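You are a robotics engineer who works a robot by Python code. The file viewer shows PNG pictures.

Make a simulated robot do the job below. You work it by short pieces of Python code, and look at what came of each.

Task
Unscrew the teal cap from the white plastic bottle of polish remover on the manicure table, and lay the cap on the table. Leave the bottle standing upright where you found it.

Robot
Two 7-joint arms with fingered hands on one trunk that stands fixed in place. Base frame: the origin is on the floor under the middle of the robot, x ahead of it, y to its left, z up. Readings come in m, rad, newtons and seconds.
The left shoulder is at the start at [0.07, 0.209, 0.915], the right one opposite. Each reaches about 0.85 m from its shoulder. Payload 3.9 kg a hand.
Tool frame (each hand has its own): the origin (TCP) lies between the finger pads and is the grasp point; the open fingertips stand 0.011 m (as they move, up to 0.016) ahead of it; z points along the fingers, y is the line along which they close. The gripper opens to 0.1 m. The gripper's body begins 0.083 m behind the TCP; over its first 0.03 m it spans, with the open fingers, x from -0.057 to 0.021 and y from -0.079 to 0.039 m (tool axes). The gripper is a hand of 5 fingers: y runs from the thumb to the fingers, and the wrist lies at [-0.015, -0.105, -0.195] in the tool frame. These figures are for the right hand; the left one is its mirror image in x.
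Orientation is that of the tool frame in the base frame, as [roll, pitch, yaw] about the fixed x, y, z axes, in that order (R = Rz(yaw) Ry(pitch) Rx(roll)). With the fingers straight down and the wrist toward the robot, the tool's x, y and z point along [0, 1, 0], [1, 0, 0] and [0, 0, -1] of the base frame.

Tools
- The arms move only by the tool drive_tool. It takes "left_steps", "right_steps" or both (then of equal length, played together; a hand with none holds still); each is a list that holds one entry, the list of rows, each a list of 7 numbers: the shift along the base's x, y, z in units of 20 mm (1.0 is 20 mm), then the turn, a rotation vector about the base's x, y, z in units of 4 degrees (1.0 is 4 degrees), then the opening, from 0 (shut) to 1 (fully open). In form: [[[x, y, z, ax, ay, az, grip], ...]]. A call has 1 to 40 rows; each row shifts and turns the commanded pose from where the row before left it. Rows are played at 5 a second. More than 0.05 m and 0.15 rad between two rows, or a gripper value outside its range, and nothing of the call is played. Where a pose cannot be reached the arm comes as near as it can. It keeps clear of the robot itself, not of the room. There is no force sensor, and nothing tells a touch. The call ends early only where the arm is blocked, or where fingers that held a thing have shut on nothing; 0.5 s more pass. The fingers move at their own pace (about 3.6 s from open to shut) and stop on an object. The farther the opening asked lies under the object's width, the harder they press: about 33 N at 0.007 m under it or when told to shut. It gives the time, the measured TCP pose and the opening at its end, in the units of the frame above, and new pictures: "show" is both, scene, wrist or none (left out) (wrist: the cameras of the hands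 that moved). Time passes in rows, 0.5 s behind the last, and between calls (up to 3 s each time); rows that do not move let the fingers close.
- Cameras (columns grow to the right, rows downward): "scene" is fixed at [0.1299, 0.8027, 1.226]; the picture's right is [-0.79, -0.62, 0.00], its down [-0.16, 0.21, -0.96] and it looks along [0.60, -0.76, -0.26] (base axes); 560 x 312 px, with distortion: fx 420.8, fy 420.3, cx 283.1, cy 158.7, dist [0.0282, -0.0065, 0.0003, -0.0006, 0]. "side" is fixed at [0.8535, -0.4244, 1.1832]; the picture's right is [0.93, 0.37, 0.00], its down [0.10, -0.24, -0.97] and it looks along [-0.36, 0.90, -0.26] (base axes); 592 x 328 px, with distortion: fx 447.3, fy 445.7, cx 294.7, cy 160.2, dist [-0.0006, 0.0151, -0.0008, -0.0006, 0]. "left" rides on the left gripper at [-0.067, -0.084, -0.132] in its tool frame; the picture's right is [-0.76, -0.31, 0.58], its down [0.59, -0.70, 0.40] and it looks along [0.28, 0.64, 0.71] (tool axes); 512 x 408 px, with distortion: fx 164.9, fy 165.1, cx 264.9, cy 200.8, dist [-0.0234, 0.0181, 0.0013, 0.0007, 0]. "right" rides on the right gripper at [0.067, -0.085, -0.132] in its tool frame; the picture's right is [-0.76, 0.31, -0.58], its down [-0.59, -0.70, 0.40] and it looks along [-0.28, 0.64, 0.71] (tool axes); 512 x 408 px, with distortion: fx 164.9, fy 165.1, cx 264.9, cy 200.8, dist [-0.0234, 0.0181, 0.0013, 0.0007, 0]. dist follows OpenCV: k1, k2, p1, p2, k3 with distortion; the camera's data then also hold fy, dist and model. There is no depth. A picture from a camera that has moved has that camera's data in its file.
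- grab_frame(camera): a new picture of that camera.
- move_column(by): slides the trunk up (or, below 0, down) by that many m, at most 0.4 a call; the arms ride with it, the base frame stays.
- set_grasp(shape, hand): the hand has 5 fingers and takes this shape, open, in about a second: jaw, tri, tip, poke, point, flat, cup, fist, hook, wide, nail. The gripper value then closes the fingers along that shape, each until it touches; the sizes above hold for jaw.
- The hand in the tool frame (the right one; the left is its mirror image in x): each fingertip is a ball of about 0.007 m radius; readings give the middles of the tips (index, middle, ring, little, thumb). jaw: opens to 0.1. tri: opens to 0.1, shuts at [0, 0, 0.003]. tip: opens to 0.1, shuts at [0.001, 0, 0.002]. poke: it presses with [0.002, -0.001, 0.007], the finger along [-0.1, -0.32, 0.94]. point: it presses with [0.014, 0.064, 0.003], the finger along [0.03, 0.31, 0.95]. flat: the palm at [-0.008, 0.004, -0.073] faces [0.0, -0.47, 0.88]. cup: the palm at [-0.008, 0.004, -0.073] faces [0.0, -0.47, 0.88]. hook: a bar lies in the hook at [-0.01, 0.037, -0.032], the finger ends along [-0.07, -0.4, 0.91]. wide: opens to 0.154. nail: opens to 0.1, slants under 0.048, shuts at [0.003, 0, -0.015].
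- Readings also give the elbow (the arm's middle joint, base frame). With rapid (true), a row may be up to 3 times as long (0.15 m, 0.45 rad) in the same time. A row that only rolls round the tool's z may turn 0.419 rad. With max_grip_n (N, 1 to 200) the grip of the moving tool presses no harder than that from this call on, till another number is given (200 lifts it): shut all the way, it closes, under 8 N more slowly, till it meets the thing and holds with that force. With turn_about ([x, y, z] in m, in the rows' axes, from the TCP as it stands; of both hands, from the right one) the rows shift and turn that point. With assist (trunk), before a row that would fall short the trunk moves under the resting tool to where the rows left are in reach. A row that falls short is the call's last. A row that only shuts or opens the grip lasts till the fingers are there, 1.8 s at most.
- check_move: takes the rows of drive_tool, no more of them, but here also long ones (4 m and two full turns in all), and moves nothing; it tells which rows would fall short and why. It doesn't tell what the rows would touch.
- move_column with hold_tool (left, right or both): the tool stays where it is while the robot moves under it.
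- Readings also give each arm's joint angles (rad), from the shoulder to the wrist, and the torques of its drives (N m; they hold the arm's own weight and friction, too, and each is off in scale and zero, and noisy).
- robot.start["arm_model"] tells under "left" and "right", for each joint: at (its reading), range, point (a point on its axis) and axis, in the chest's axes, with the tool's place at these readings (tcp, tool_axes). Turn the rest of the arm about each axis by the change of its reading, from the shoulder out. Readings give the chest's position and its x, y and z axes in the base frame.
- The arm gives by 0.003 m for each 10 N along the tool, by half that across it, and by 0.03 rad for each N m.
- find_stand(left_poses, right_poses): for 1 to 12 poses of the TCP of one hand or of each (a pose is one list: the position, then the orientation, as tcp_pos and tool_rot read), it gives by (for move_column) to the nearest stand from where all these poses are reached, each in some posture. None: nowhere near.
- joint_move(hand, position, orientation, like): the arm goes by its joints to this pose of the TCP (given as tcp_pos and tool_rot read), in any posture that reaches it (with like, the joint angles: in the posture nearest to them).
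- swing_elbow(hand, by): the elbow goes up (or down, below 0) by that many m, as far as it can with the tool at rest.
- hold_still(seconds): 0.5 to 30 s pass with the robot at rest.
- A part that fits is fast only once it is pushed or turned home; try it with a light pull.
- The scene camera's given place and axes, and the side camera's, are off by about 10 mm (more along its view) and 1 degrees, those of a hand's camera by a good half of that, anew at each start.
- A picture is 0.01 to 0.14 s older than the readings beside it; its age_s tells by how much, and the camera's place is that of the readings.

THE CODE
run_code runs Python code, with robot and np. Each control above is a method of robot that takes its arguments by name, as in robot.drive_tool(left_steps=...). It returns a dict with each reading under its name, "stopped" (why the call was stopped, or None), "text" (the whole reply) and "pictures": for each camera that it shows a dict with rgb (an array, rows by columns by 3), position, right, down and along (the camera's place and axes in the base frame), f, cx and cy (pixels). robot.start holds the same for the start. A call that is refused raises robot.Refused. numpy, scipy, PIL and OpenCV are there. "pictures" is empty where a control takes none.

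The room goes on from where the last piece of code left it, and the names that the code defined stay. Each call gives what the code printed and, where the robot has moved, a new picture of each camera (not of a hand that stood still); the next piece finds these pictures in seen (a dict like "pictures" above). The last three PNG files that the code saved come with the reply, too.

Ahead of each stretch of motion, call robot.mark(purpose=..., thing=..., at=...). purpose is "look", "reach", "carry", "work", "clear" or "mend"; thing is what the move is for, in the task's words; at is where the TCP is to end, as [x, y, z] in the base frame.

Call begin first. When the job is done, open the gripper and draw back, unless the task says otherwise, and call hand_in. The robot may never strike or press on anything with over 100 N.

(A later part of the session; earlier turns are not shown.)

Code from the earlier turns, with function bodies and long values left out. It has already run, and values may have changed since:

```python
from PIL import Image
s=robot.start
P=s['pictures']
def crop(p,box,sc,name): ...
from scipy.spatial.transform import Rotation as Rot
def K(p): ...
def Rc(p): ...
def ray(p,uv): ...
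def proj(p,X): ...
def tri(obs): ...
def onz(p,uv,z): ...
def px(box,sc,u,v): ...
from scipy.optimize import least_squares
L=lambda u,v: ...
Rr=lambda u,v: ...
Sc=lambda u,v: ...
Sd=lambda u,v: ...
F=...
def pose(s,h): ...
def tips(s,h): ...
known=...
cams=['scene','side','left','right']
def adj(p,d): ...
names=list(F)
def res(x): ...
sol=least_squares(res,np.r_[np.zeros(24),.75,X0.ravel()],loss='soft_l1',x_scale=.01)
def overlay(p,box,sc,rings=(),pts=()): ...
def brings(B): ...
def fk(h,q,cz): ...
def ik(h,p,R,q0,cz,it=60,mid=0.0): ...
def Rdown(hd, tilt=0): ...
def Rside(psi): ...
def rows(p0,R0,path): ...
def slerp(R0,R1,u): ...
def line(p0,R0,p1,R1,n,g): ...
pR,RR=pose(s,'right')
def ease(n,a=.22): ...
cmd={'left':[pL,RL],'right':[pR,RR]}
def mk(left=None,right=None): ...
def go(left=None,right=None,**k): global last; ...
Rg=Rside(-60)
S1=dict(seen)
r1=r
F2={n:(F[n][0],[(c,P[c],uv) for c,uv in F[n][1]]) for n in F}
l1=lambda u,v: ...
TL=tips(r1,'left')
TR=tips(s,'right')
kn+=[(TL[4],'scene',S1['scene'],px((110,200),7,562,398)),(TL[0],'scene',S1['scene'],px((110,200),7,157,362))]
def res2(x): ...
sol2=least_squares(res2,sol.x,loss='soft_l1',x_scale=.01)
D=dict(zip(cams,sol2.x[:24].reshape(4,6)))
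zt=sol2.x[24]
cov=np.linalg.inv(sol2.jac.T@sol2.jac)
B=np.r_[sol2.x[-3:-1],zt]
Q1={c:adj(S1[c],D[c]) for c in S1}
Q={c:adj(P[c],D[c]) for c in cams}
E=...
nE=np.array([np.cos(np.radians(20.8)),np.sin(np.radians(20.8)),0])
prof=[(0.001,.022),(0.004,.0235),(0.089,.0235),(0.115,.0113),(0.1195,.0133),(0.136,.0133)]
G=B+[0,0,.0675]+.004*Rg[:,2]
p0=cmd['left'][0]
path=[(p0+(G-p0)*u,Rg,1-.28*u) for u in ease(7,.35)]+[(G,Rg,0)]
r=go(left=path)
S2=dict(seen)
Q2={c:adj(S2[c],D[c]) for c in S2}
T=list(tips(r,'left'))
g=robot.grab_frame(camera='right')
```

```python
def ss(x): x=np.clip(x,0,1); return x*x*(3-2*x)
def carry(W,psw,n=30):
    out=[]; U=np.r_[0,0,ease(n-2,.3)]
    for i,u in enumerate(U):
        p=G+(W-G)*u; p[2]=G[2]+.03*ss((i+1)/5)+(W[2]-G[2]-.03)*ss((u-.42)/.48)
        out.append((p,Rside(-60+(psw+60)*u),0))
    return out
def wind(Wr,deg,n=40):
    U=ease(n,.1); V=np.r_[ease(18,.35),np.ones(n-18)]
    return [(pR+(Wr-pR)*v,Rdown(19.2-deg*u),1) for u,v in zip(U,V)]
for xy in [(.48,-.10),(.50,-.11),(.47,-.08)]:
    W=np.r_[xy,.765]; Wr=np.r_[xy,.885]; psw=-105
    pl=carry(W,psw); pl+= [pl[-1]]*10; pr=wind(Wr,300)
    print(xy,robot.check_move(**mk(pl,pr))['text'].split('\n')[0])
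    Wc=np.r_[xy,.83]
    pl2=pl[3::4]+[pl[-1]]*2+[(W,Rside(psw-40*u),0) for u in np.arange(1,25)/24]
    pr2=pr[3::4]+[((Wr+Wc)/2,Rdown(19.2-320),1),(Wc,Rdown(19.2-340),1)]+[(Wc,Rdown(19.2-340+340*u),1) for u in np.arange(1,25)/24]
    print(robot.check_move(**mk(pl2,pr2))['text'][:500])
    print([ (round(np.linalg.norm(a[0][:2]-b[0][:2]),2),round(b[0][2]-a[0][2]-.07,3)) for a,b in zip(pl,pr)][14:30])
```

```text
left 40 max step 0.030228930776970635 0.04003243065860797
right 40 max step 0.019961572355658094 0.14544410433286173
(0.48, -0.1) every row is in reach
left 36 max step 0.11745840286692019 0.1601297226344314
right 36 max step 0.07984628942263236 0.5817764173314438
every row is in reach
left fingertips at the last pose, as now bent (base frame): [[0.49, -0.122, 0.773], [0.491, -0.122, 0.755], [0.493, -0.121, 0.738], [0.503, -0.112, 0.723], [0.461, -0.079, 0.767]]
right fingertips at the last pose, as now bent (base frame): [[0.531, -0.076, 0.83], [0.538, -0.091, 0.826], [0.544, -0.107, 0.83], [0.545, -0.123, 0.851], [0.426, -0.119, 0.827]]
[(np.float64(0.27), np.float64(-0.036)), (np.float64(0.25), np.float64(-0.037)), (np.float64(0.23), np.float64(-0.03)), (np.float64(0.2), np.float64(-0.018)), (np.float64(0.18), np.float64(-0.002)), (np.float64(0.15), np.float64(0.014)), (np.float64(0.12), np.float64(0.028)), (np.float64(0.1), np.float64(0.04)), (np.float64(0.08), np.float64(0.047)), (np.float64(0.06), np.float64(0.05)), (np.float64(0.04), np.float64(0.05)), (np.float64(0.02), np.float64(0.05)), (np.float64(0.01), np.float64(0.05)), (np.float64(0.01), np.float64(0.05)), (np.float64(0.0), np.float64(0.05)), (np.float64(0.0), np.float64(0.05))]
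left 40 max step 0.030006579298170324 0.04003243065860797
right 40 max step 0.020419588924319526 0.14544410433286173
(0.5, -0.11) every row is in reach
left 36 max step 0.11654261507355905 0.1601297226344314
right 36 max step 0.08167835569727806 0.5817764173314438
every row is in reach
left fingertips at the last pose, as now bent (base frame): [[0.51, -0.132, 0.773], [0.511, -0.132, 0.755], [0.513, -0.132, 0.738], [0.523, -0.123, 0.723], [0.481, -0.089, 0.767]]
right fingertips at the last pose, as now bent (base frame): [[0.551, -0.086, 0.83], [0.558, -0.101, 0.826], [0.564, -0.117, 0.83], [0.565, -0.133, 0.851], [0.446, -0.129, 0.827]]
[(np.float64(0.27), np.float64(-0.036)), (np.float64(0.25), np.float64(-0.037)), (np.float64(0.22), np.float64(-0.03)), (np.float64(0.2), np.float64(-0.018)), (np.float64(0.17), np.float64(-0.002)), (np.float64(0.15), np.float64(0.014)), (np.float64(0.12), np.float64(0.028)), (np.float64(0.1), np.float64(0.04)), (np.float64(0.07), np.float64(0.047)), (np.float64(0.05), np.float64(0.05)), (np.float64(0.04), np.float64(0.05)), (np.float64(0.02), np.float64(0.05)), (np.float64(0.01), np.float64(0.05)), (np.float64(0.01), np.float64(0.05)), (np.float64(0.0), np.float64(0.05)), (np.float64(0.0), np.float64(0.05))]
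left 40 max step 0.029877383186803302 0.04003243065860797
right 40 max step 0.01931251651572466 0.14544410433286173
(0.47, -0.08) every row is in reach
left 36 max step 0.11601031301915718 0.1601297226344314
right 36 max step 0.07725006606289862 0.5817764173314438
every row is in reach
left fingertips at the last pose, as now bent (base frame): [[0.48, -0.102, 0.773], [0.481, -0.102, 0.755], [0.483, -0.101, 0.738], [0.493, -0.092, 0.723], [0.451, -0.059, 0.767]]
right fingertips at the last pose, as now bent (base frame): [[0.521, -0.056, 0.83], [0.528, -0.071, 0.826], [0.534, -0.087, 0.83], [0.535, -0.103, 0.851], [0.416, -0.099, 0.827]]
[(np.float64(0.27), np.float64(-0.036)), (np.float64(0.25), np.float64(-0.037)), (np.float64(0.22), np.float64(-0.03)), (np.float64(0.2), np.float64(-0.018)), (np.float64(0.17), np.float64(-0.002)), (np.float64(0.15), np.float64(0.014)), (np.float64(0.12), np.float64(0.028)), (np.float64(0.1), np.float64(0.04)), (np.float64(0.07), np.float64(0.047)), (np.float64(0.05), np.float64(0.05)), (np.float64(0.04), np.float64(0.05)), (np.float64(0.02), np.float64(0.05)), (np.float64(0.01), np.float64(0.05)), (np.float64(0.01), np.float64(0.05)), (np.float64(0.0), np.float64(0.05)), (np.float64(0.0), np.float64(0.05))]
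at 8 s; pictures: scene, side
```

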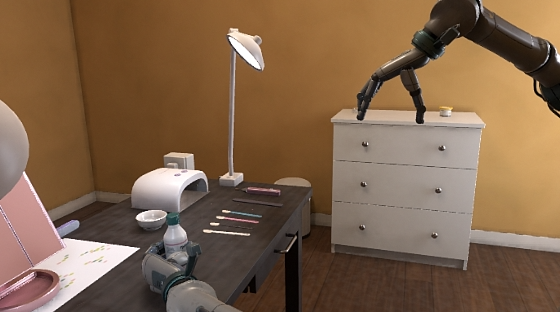

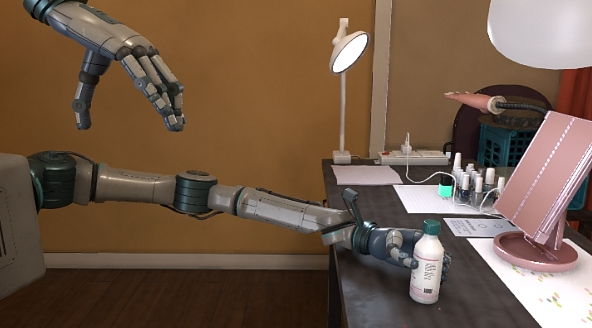

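```python
W=np.array([.50,-.11,.765]); psw=-105
Wr=np.r_[(W-.006*Rside(psw)[:,2])[:2],.880]
robot.mark(purpose='carry',thing='bottle of polish remover',at=W.tolist())
r=robot.set_grasp(shape='tri',hand='right'); print(r['right_fingertips'],r['left_fingertips'],r['left_finger_gap'])
pl=carry(W,psw,36); pl+=[pl[-1]]*4
pr=[(p,R,1-.35*ss((i-20)/19)) for i,(p,R,g) in enumerate(wind(Wr,305))]
r=go(left=pl,right=pr)
```

```text
[[0.0089, 0.0551, 0.0], [-0.0085, 0.057, 0.0044], [-0.0243, -0.0145, -0.0353], [-0.0352, -0.0146, -0.0424], [0.0005, -0.058, 0.0032]] [[-0.0086, 0.0229, 0.0034], [0.0111, 0.023, 0.0039], [0.0262, 0.0242, 0.0002], [0.0419, 0.0219, -0.0106], [-0.0015, -0.0288, 0.003]] 0.0297
left 40 max step 0.024759872296263544 0.03299448627122761
right 40 max step 0.020593230045749658 0.14786817273840894
left err [ 0.001  -0.0006  0.001 ] [-0.0027  0.0007  0.0016]
right err [ 0.0006 -0.0005 -0.0017] [ 0.0015 -0.0004  0.0032]
None
t: 17.6
left_tcp_pos: [0.501, -0.1106, 0.766]
left_tool_rot: [-0.001, 1.568, -1.832]
left_finger_gap: 0.0294
left_shape: jaw
left_fingertips: [[-0.0041, 0.0227, 0.0036], [0.0111, 0.023, 0.0039], [0.0262, 0.0242, 0.0002], [0.0426, 0.0223, -0.0115], [0.0013, -0.0283, 0.0037]]
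left_joint angles: [0.934, 0.745, 1.833, 1.845, -0.038, -0.169, -0.367]
left_joint torques: [21.65, 1.1, 6.57, 4.11, 0.23, -0.31, 0.03]
left_elbow: [0.2603, 0.3811, 0.7832]
right_tcp_pos: [0.5022, -0.1047, 0.8783]
right_tool_rot: [3.14, 0.0, 2.869]
right_finger_gap: 0.0653
right_shape: tri
right_fingertips: [[0.0086, 0.04, 0.0038], [-0.0093, 0.0403, 0.0039], [-0.0244, -0.0154, -0.0411], [-0.0338, -0.016, -0.0479], [0.0005, -0.0406, 0.003]]
right_joint angles: [2.592, 0.759, 0.73, 1.747, 2.375, 1.145, 2.011]
right_joint torques: [10.89, -3.33, 6.96, -4.63, 0.6, -0.1, 0.01]
right_elbow: [0.2061, -0.3941, 1.0908]
left joints allow a turn about the tool's z of: [2.443, -2.618]
right joints allow a turn about the tool's z of: [0.698, -5.411]
trunk travel left (down, up): [-0.556, 0.284]
chest position: [0.0005, -0.0011, 0.9147]
chest axes: [[1.0, 0.0, -0.0002], [0.0, 1.0, 0.0003], [0.0002, -0.0003, 1.0]]
at 18 s; pictures: scene, right, left, side
```

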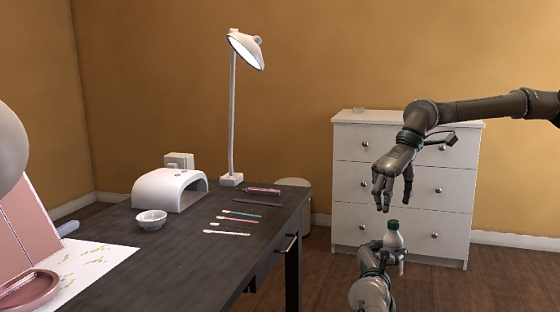

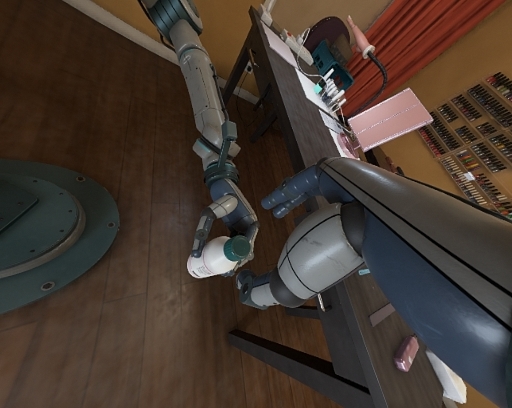

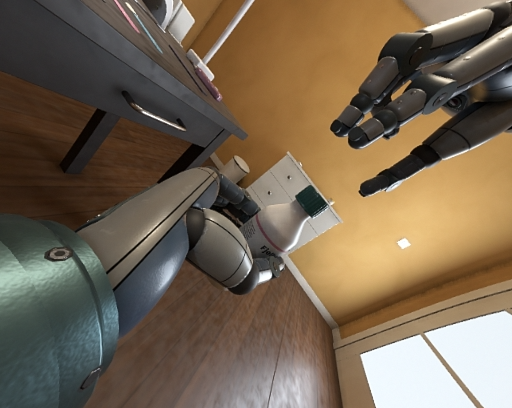

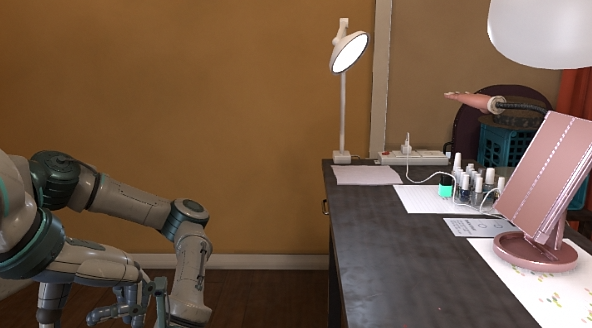

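```python
r3=r; S3=dict(seen); Q3={c:adj(S3[c],D[c]) for c in S3}; T=list(tips(r,'left'))+list(tips(r,'right')[[0,1,4]])
B3=np.array([.5025,-.1048,.766-.067])
Image.fromarray(overlay(Q3['left'],(220,100,400,300),6,brings(B3),T)).save('a.png')
Image.fromarray(overlay(Q3['right'],(170,180,310,320),8,brings(B3),T)).save('b.png')
Image.fromarray(overlay(Q3['scene'],(345,185,425,290),10,brings(B3),T)).save('c.png')
```

```text
at 18 s; pictures: a.png, b.png, c.png
```

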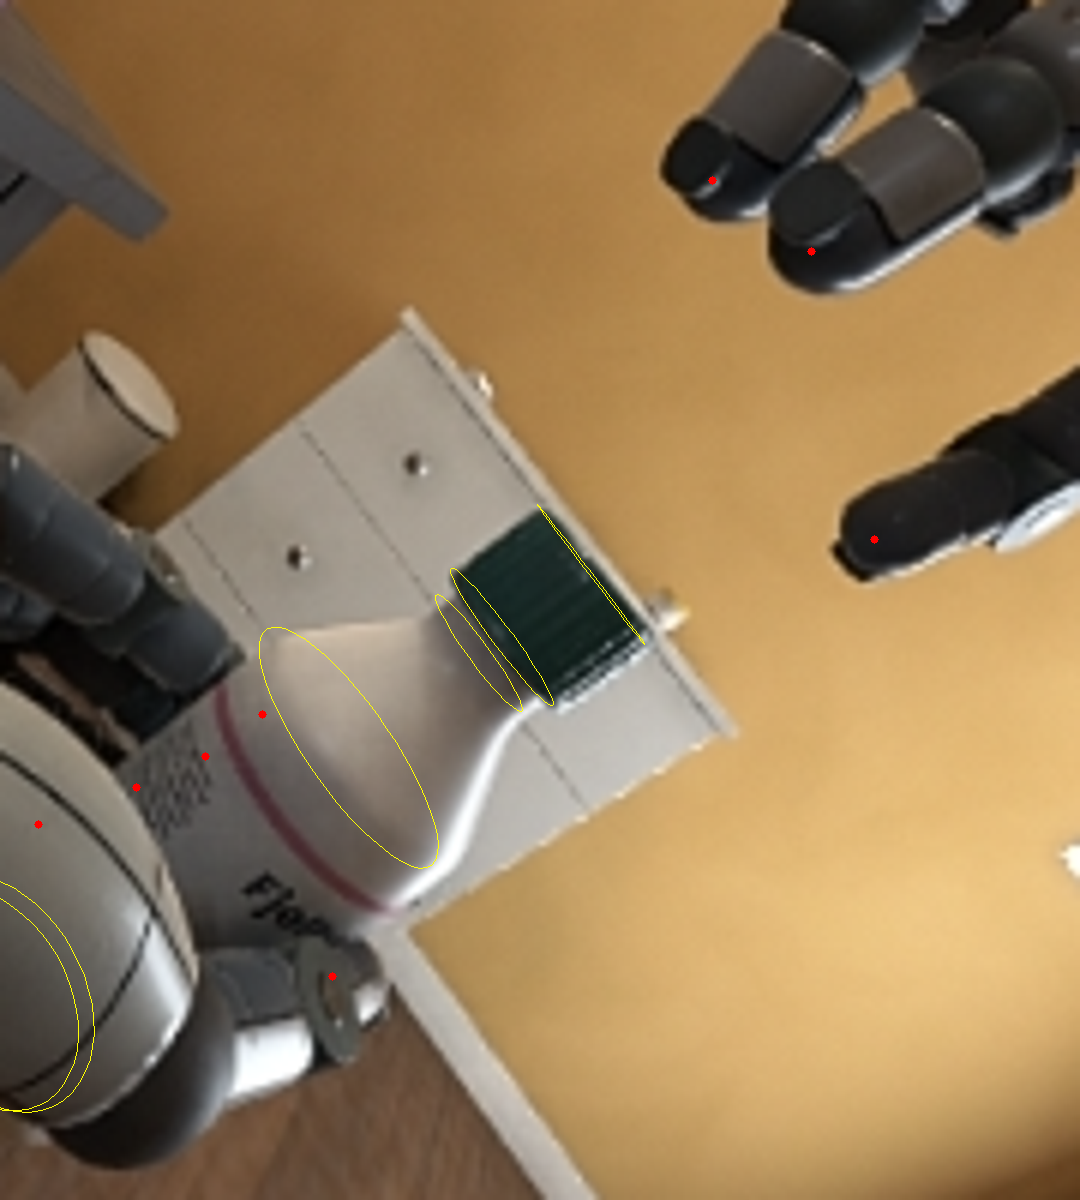

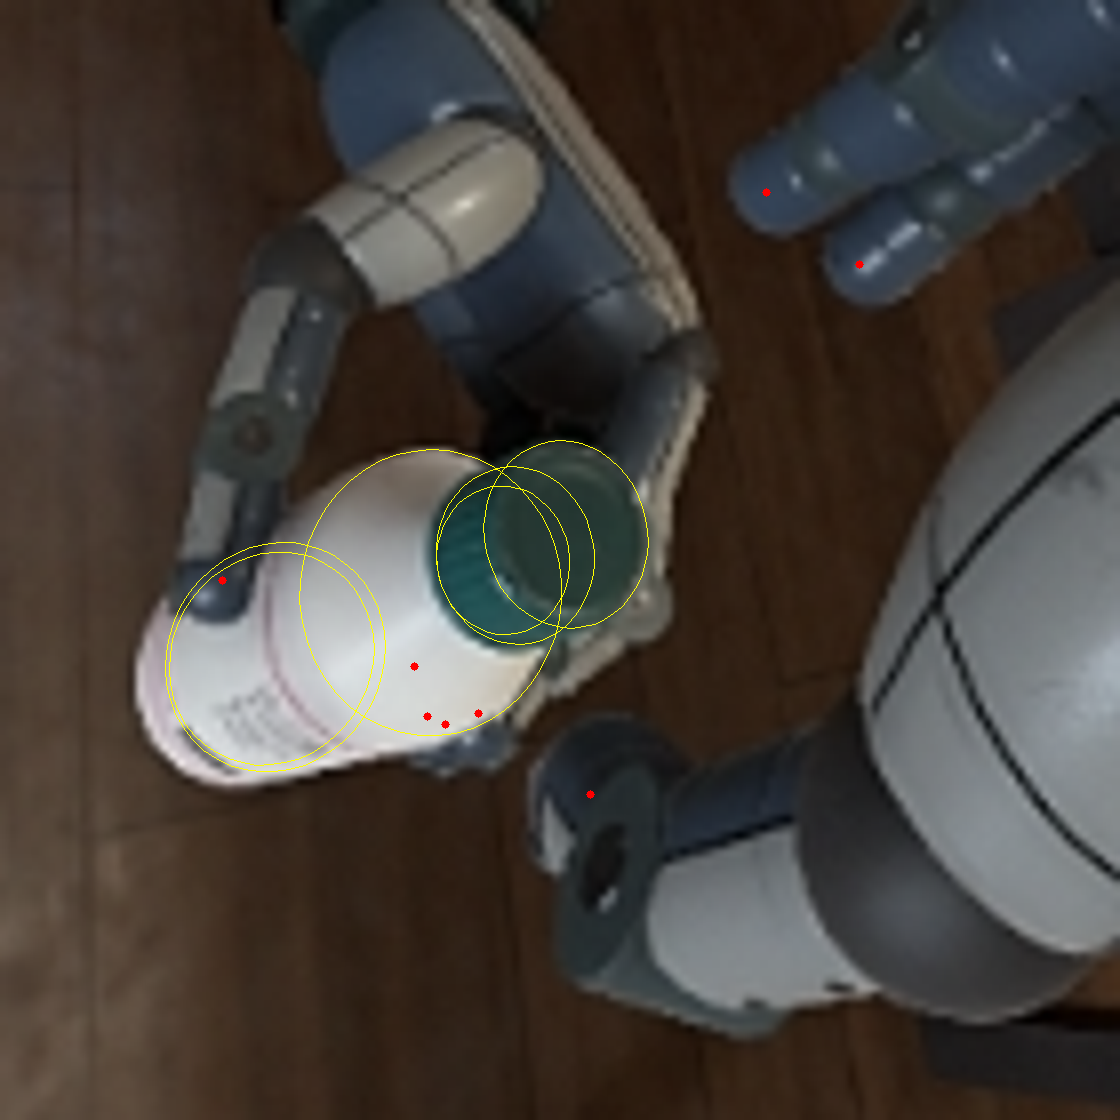

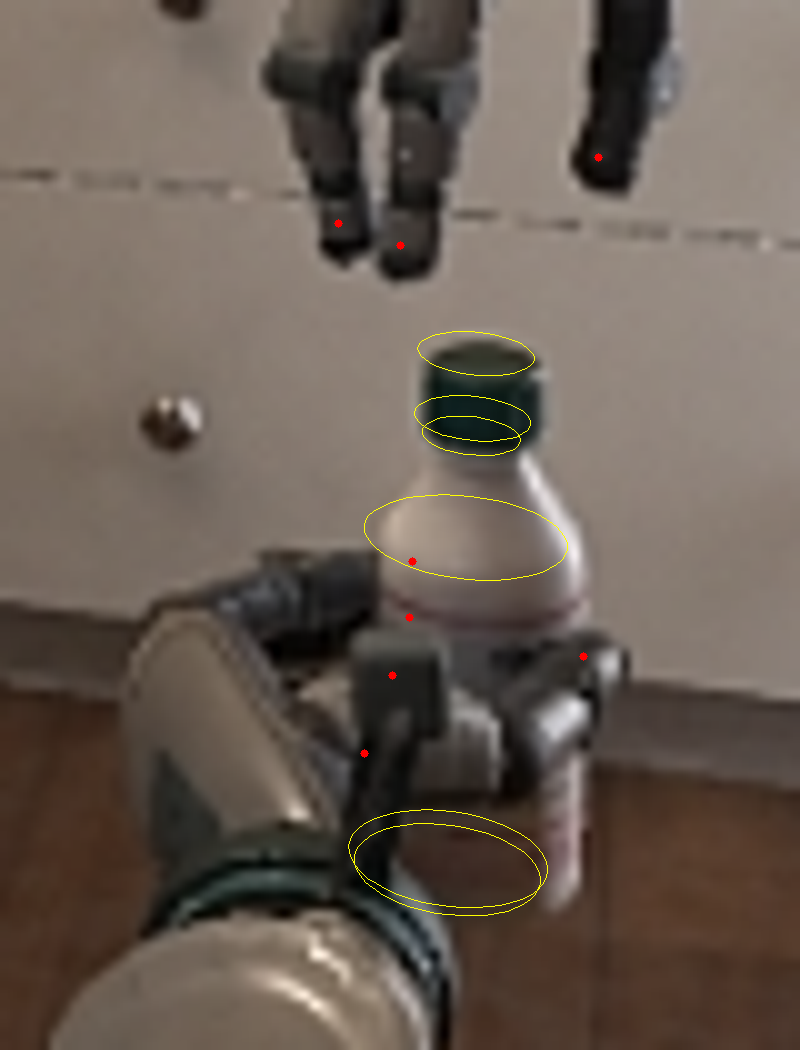

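```python
C,e=tri([(Q3['left'],px((220,100),6,595,582)),(Q3['right'],px((170,180),8,567,537))]); print(C,e)
b0=B3+[0,0,.004]
print(onz(Q3['right'],proj(Q3['right'],b0)[0]+np.array([-32,16])/8,b0[2]-.001), onz(Q3['right'],proj(Q3['right'],B3+[0,0,.136])[0]+np.array([0,2])/8,B3[2]+.135))
Bb,e=tri([(Q3['right'],proj(Q3['right'],b0)[0]+np.array([-32,16])/8),(Q3['scene'],proj(Q3['scene'],b0)[0]+np.array([30,10])/10)]); print(Bb,e)
def tring(C,ax):
    ax=ax/np.linalg.norm(ax); R=Rot.from_rotvec(np.cross([0,0,1],ax)).as_matrix()
    return [(C+ax*(h-.136),r,R) for h,r in prof]
ax=C-Bb; ax/=np.linalg.norm(ax); print(ax)
Image.fromarray(overlay(Q3['left'],(220,160,350,290),7,tring(C,ax),T)).save('a.png')
Image.fromarray(overlay(Q3['right'],(170,210,280,300),9,tring(C,ax),T)).save('b.png')
Image.fromarray(overlay(Q3['scene'],(345,185,425,290),8,tring(C,ax),T)).save('c.png')
```

```text
[ 0.5018 -0.1058  0.835 ] [array([-0.1, -0.6]), array([-0.5,  0.1])]
[ 0.4971 -0.1091  0.702 ] [ 0.503  -0.1047  0.834 ]
[ 0.497  -0.109   0.7006] [array([-0.3,  0. ]), array([-0.2, -0.1])]
[0.0355 0.0236 0.9991]
at 18 s; pictures: a.png, b.png, c.png
```

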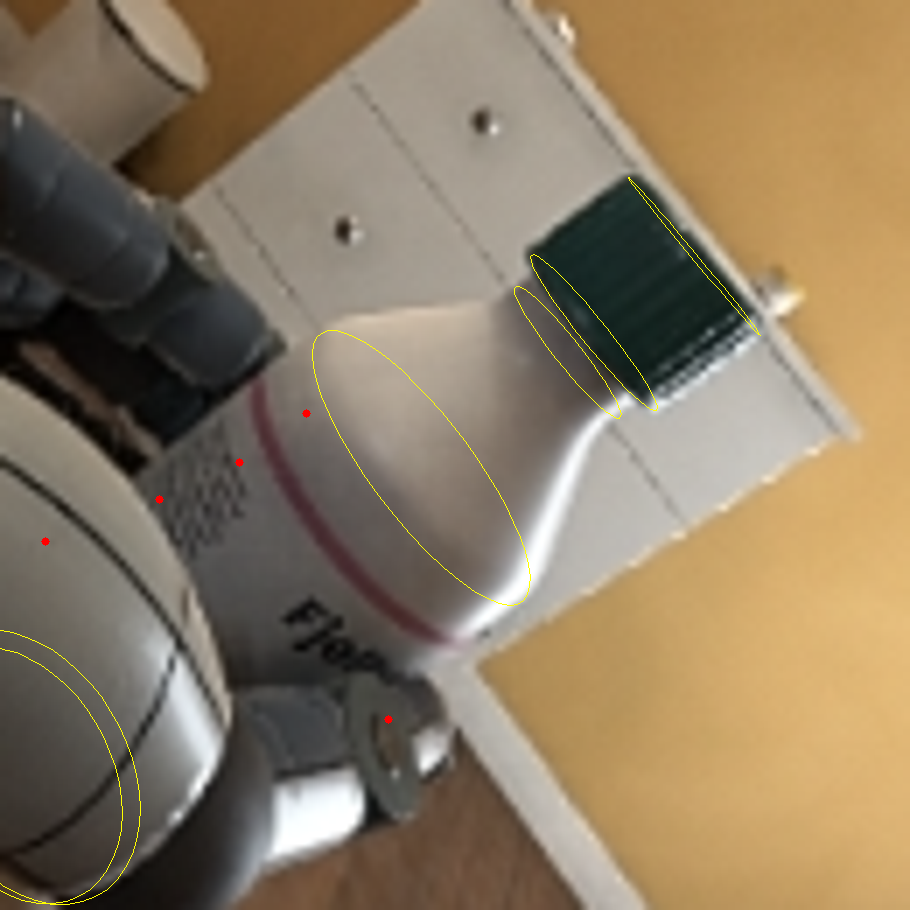

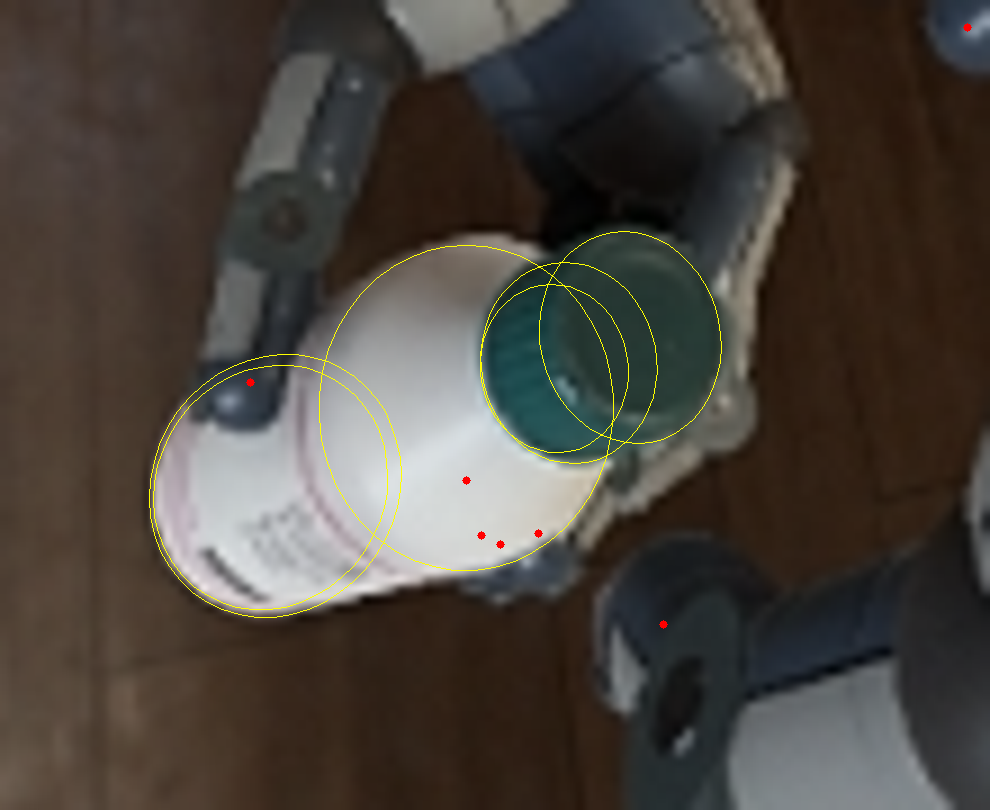

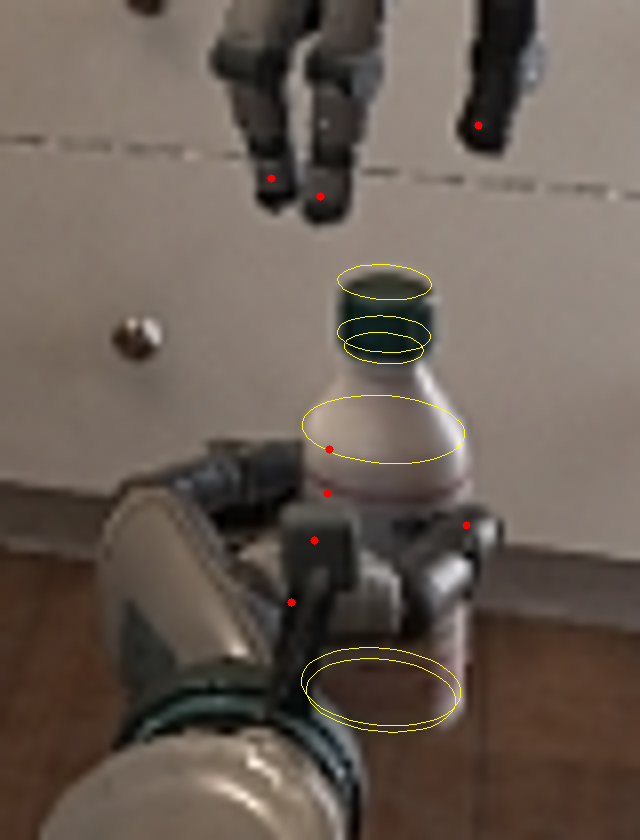

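```python
C=np.array([.502,-.1054,.835])
def about(p,R,c,rv):
    M=Rot.from_rotvec(rv).as_matrix(); return c+M@(p-c),M@R
Wc=np.array([.5016,-.1052,.8315])
robot.mark(purpose='reach',thing='teal cap',at=Wc.tolist())
rv=np.cross(ax,[0,0,1]); U=ease(8,.3)
pl=[(*about(*cmd['left'],C,rv*u),0) for u in U]; pl.append(pl[-1])
hd0=19.2-340
pr=[(Wr+(Wc-Wr)*u,Rdown(19.2-305-35*u),.65-.2*u) for u in U]+[(Wc,Rdown(hd0),0)]
r=go(left=pl,right=pr)
def look(r,rings=()):
    Qs={c:adj(robot.grab_frame(camera=c)['pictures'][c],D[c]) for c in ['left','right','scene']}
    T=list(tips(r,'right')[[0,1,4]])
    Image.fromarray(overlay(Qs['left'],(220,130,380,290),6,rings,T)).save('a.png')
    Image.fromarray(overlay(Qs['right'],(170,180,330,320),6,rings,T)).save('b.png')
    Image.fromarray(overlay(Qs['scene'],(345,185,445,290),8,rings,T)).save('c.png')
    return Qs
if r: Q4=look(r,tring(C,np.array([0,0,1.]))); r4=r
```

```text
left 9 max step 0.0005275766908807427 0.007523212860404854
right 9 max step 0.008560630518902856 0.10779974791729707
left err [ 0.0022 -0.0006  0.0012] [-0.0013  0.0062  0.0026]
right err [0.0025 0.     0.0006] [ 0.003  -0.0021  0.003 ]
None
t: 21.1
left_tcp_pos: [0.5047, -0.1089, 0.7661]
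left_tool_rot: [2.484, 1.534, 0.654]
left_finger_gap: 0.0293
left_shape: jaw
left_fingertips: [[-0.0041, 0.0227, 0.0036], [0.0111, 0.023, 0.0039], [0.0262, 0.0242, 0.0002], [0.0446, 0.0223, -0.0109], [0.0013, -0.0283, 0.0037]]
left_joint angles: [0.962, 0.752, 1.815, 1.841, -0.052, -0.168, -0.374]
left_joint torques: [20.26, 1.01, 6.83, 3.71, 0.13, -0.18, -0.01]
left_elbow: [0.2608, 0.3839, 0.7883]
right_tcp_pos: [0.5041, -0.1052, 0.8321]
right_tool_rot: [3.138, -0.001, 2.258]
right_finger_gap: 0.0177
right_shape: tri
right_fingertips: [[0.008, 0.0157, 0.0045], [-0.0083, 0.0134, 0.0027], [-0.0228, -0.0184, -0.0456], [-0.0312, -0.0167, -0.0546], [0.0012, -0.0207, 0.0022]]
right_joint angles: [2.845, 0.606, 0.428, 2.044, 2.293, 0.599, 2.932]
right_joint torques: [10.25, -2.34, 5.39, -5.82, 0.14, -0.54, 0.05]
right_elbow: [0.1683, -0.3593, 1.1391]
left joints allow a turn about the tool's z of: [2.443, -2.618]
right joints allow a turn about the tool's z of: [0.175, -6.109]
trunk travel left (down, up): [-0.556, 0.284]
chest position: [0.0005, -0.0009, 0.9147]
chest axes: [[1.0, 0.0, -0.0002], [0.0, 1.0, 0.0], [0.0002, 0.0, 1.0]]
at 21 s; pictures: scene, right, side, a.png, b.png, c.png
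```

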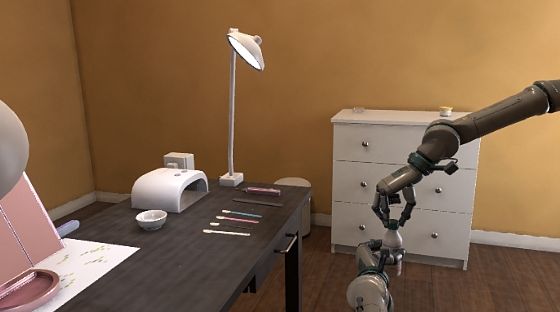

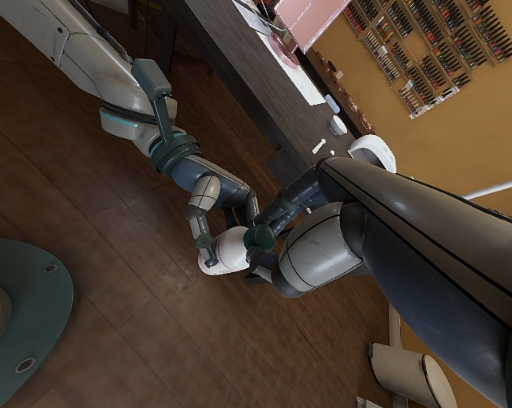

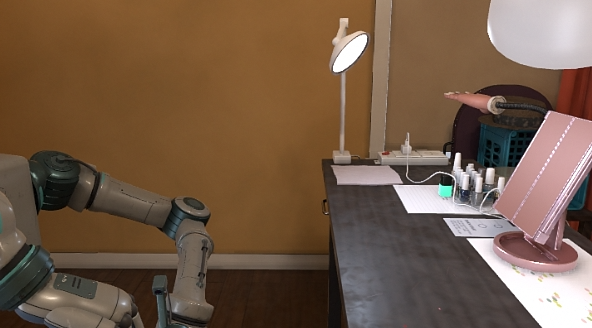

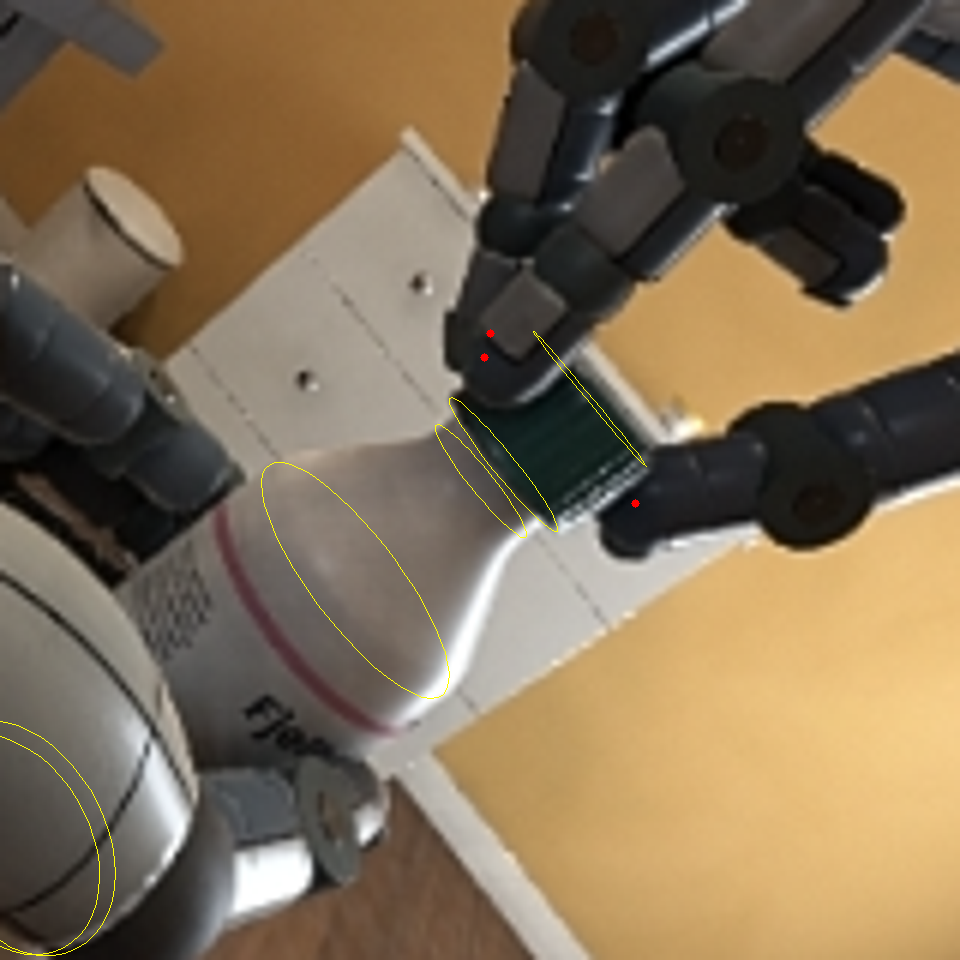

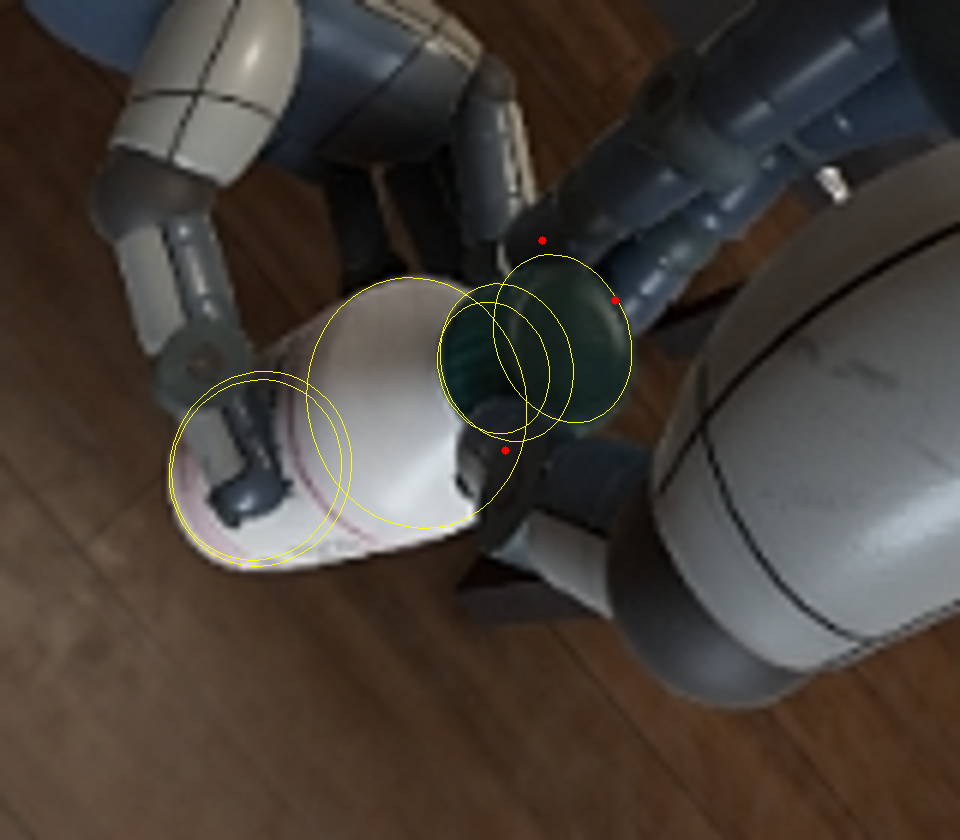

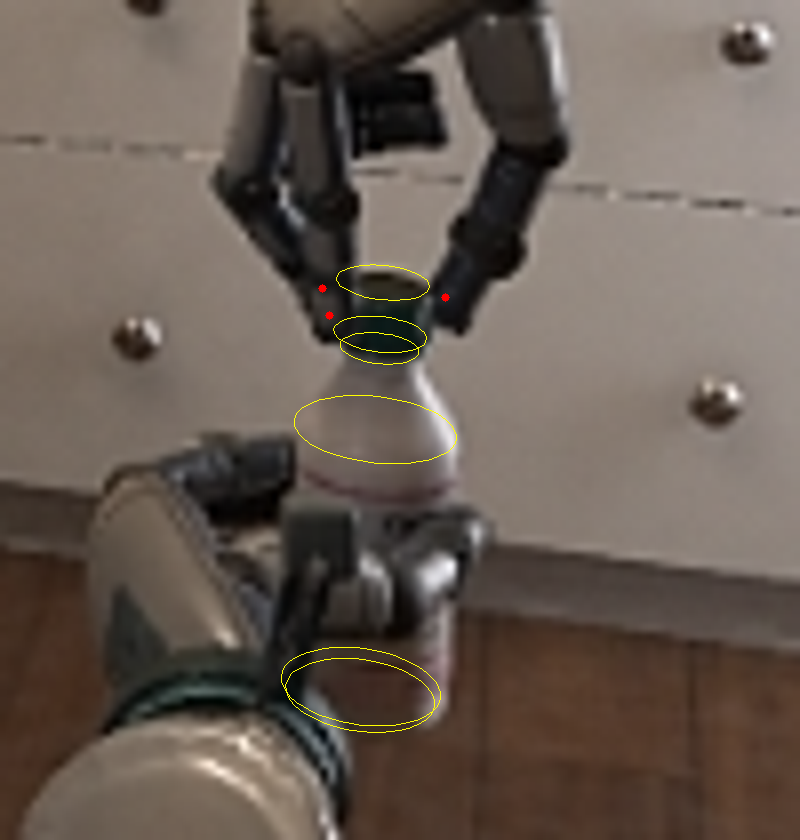

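```python
Ax=np.array([.5013,-.1056,.8315])
robot.mark(purpose='work',thing='teal cap',at=(Ax+[0,0,.003]).tolist())
L0=[x.copy() for x in cmd['left']]
def stroke(h0,h1,l0,l1,z0,z1,n,blend=None):
    pl=[];pr=[]
    for u in ease(n,.13):
        R=Rdown(h0+(h1-h0)*u); p=Ax+.002*R[:,1]+[0,0,z0+(z1-z0)*u]
        if blend is not None: p=p+blend*(1-ss(u*3))
        pr.append((p,R,0)); pl.append((*about(*L0,C,[0,0,np.radians(l0+(l1-l0)*u)]),0))
    return pl,pr
pl,pr=stroke(hd0,hd0+170,0,-20,0,.0018,23,blend=Wc-(Ax+.002*Rdown(hd0)[:,1]))
r=go(left=pl,right=pr)
if r: Q5=look(r,tring(C,np.array([0,0,1.]))); r5=r
```

```text
left 23 max step 5.2076854160197475e-05 0.01744454107793101
right 23 max step 0.00033900597413349373 0.1482785991624143
left err [-0.0007  0.0007  0.0012] [-0.0014 -0.0025  0.0016]
right err [ 0.0022 -0.      0.0003] [-0.0005  0.005  -0.0008]
None
t: 26.2
left_tcp_pos: [0.5008, -0.1076, 0.7661]
left_tool_rot: [2.375, 1.526, 0.195]
left_finger_gap: 0.0288
left_shape: jaw
left_fingertips: [[-0.006, 0.0217, 0.0042], [0.0123, 0.0224, 0.0026], [0.0273, 0.0234, -0.0004], [0.0439, 0.0245, -0.0107], [0.002, -0.0273, 0.002]]
left_joint angles: [1.155, 0.63, 1.676, 1.524, 0.066, -0.752, -0.105]
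left_joint torques: [23.92, 0.19, 7.24, 2.18, 1.32, -0.02, 0.05]
left_elbow: [0.3001, 0.357, 0.8171]
right_tcp_pos: [0.5018, -0.1066, 0.8336]
right_tool_rot: [3.137, 0.002, -1.062]
right_finger_gap: 0.0141
right_shape: tri
right_fingertips: [[0.0079, 0.0101, 0.0029], [-0.0086, 0.0158, 0.0045], [-0.0229, -0.0203, -0.0563], [-0.0317, -0.0171, -0.0623], [-0.0115, -0.0181, 0.0012]]
right_joint angles: [2.283, 0.099, 0.698, 1.173, 1.56, 2.595, -0.958]
right_joint torques: [15.28, 1.31, 3.58, -5.24, 0.24, 0.6, 0.01]
right_elbow: [0.3026, -0.2192, 1.0868]
left joints allow a turn about the tool's z of: [1.396, -2.269]
right joints allow a turn about the tool's z of: [2.967, -3.142]
trunk travel left (down, up): [-0.556, 0.284]
chest position: [0.0006, -0.0009, 0.9147]
chest axes: [[1.0, 0.0, -0.0002], [0.0, 1.0, 0.0], [0.0002, 0.0, 1.0]]
at 26 s; pictures: scene, right, left, side, a.png, b.png, c.png
```

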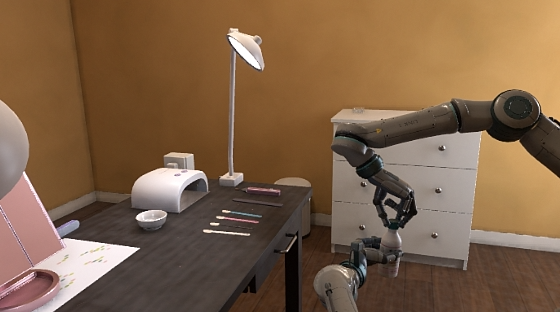

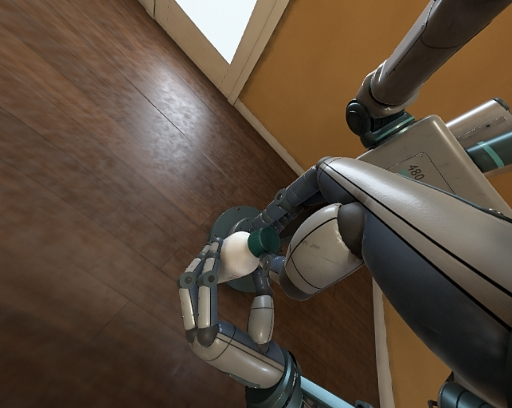

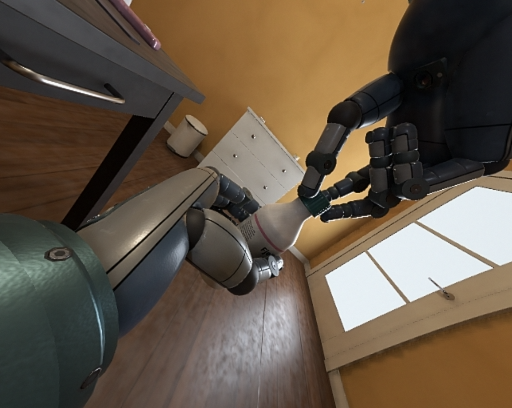

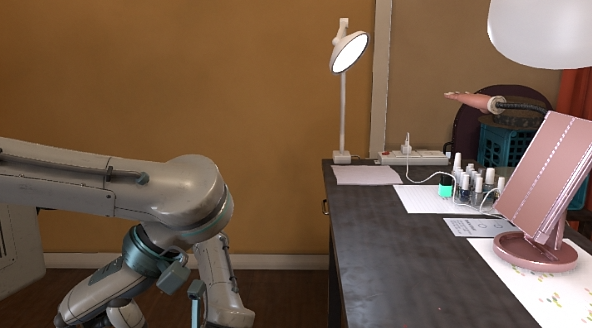

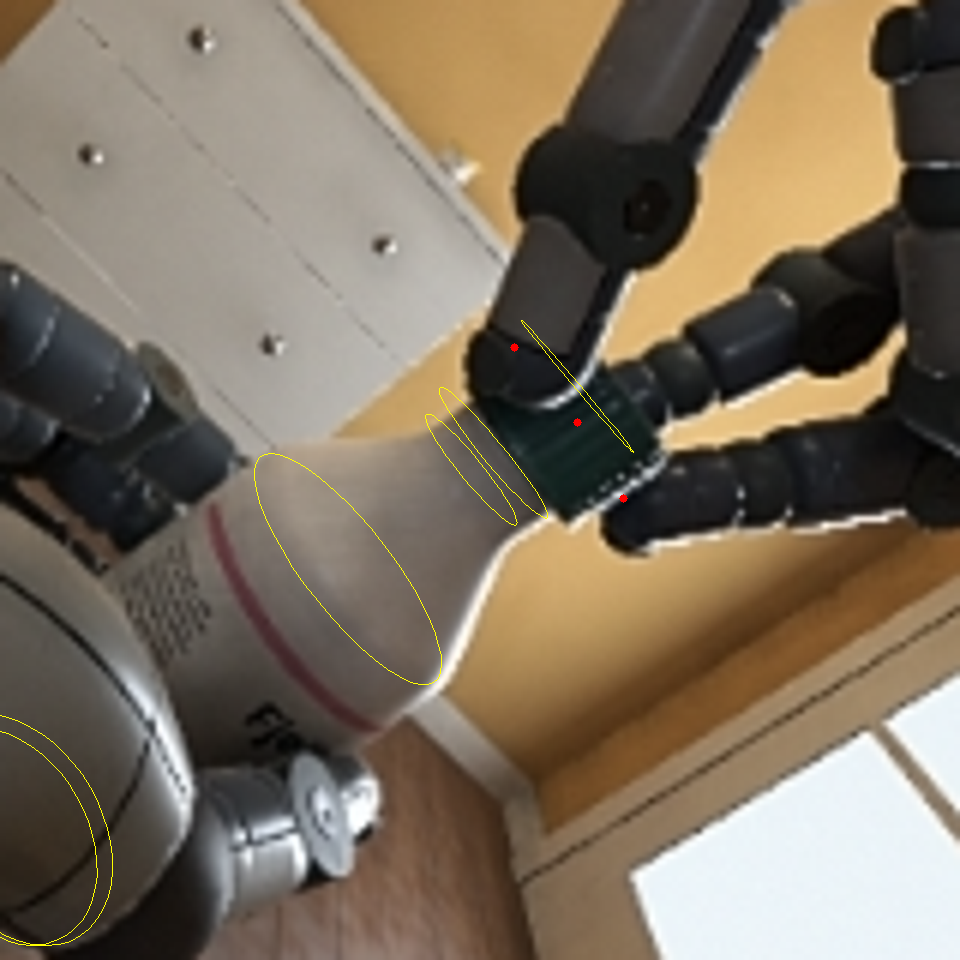

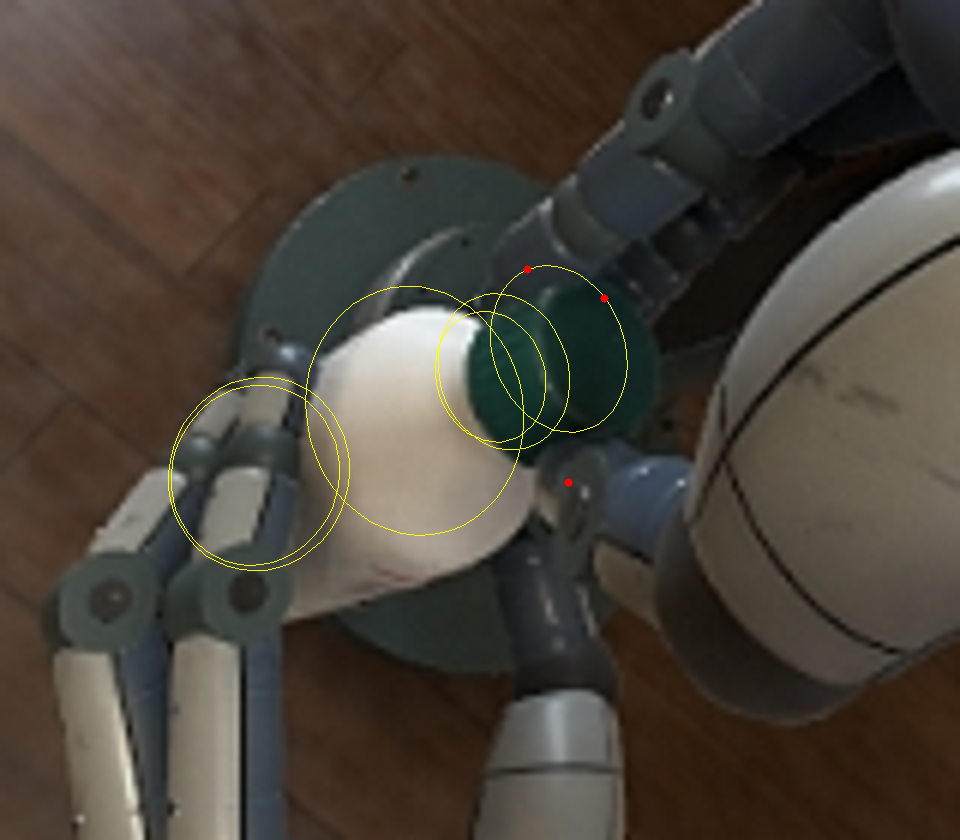

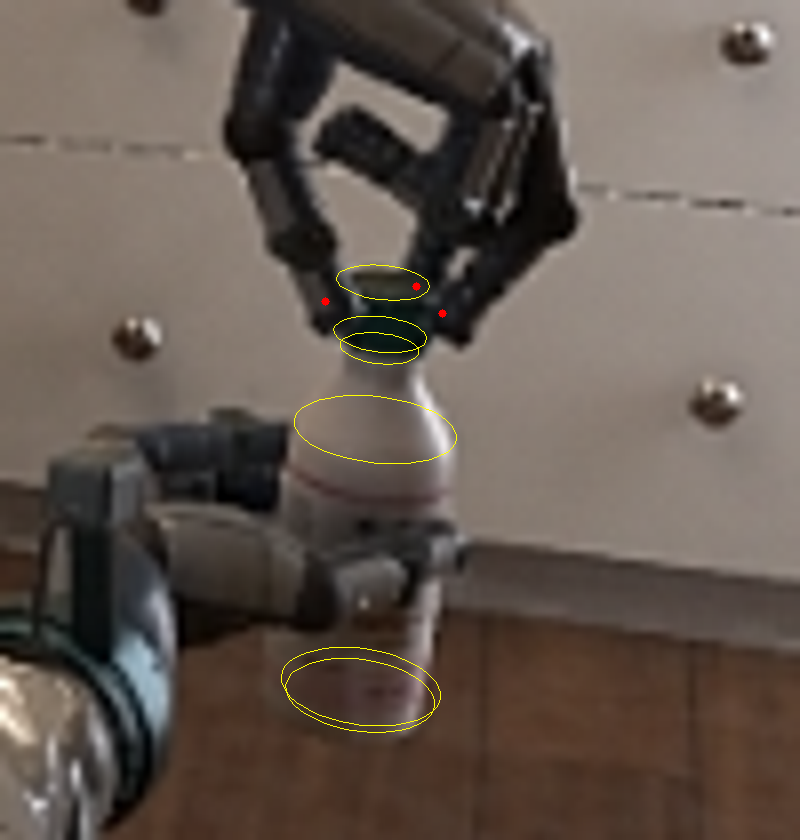

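```python
def capc(r):
    t=np.array(r['right_fingertips'])[[0,1,4],:2]
    A=2*(t[1:]-t[0]); b=(t[1:]**2).sum(1)-(t[0]**2).sum(); c=np.linalg.solve(A,b); return c,np.linalg.norm(t[0]-c)
print(capc(r4),capc(r5))
def cr(p,box,sc,gam=.6):
    a=(255*(p['rgb']/255.)**gam).astype(np.uint8)
    return np.array(Image.fromarray(a).crop(box).resize(((box[2]-box[0])*sc,(box[3]-box[1])*sc),Image.BICUBIC))
Image.fromarray(np.hstack([cr(Q4['left'],(230,170,345,280),7),cr(Q5['left'],(230,170,345,280),7)])).save('a.png')
Image.fromarray(np.hstack([cr(Q4['right'],(185,200,300,300),7),cr(Q5['right'],(185,200,300,300),7)])).save('b.png')
p,R=pose(r5,'right'); c5=p+R@np.r_[capc(r5)[0],0]; print(c5)
C5=np.r_[c5[:2],.834]
ax5=np.array([-.045,-.03,1])
Image.fromarray(np.hstack([overlay(Q5['left'],(230,170,345,280),5,tring(C5,ax5)),overlay(Q5['right'],(185,190,300,300),5,tring(C5,ax5)),overlay(Q5['scene'],(360,180,420,290),5,tring(C5,ax5))])).save('c.png')
```

```text
(array([ 0.0022, -0.0021]), np.float64(0.018676161776546518)) (array([-0.0054, -0.0016]), np.float64(0.017651248623635457))
[ 0.5005 -0.1012  0.8336]
at 26 s; pictures: a.png, b.png, c.png
```

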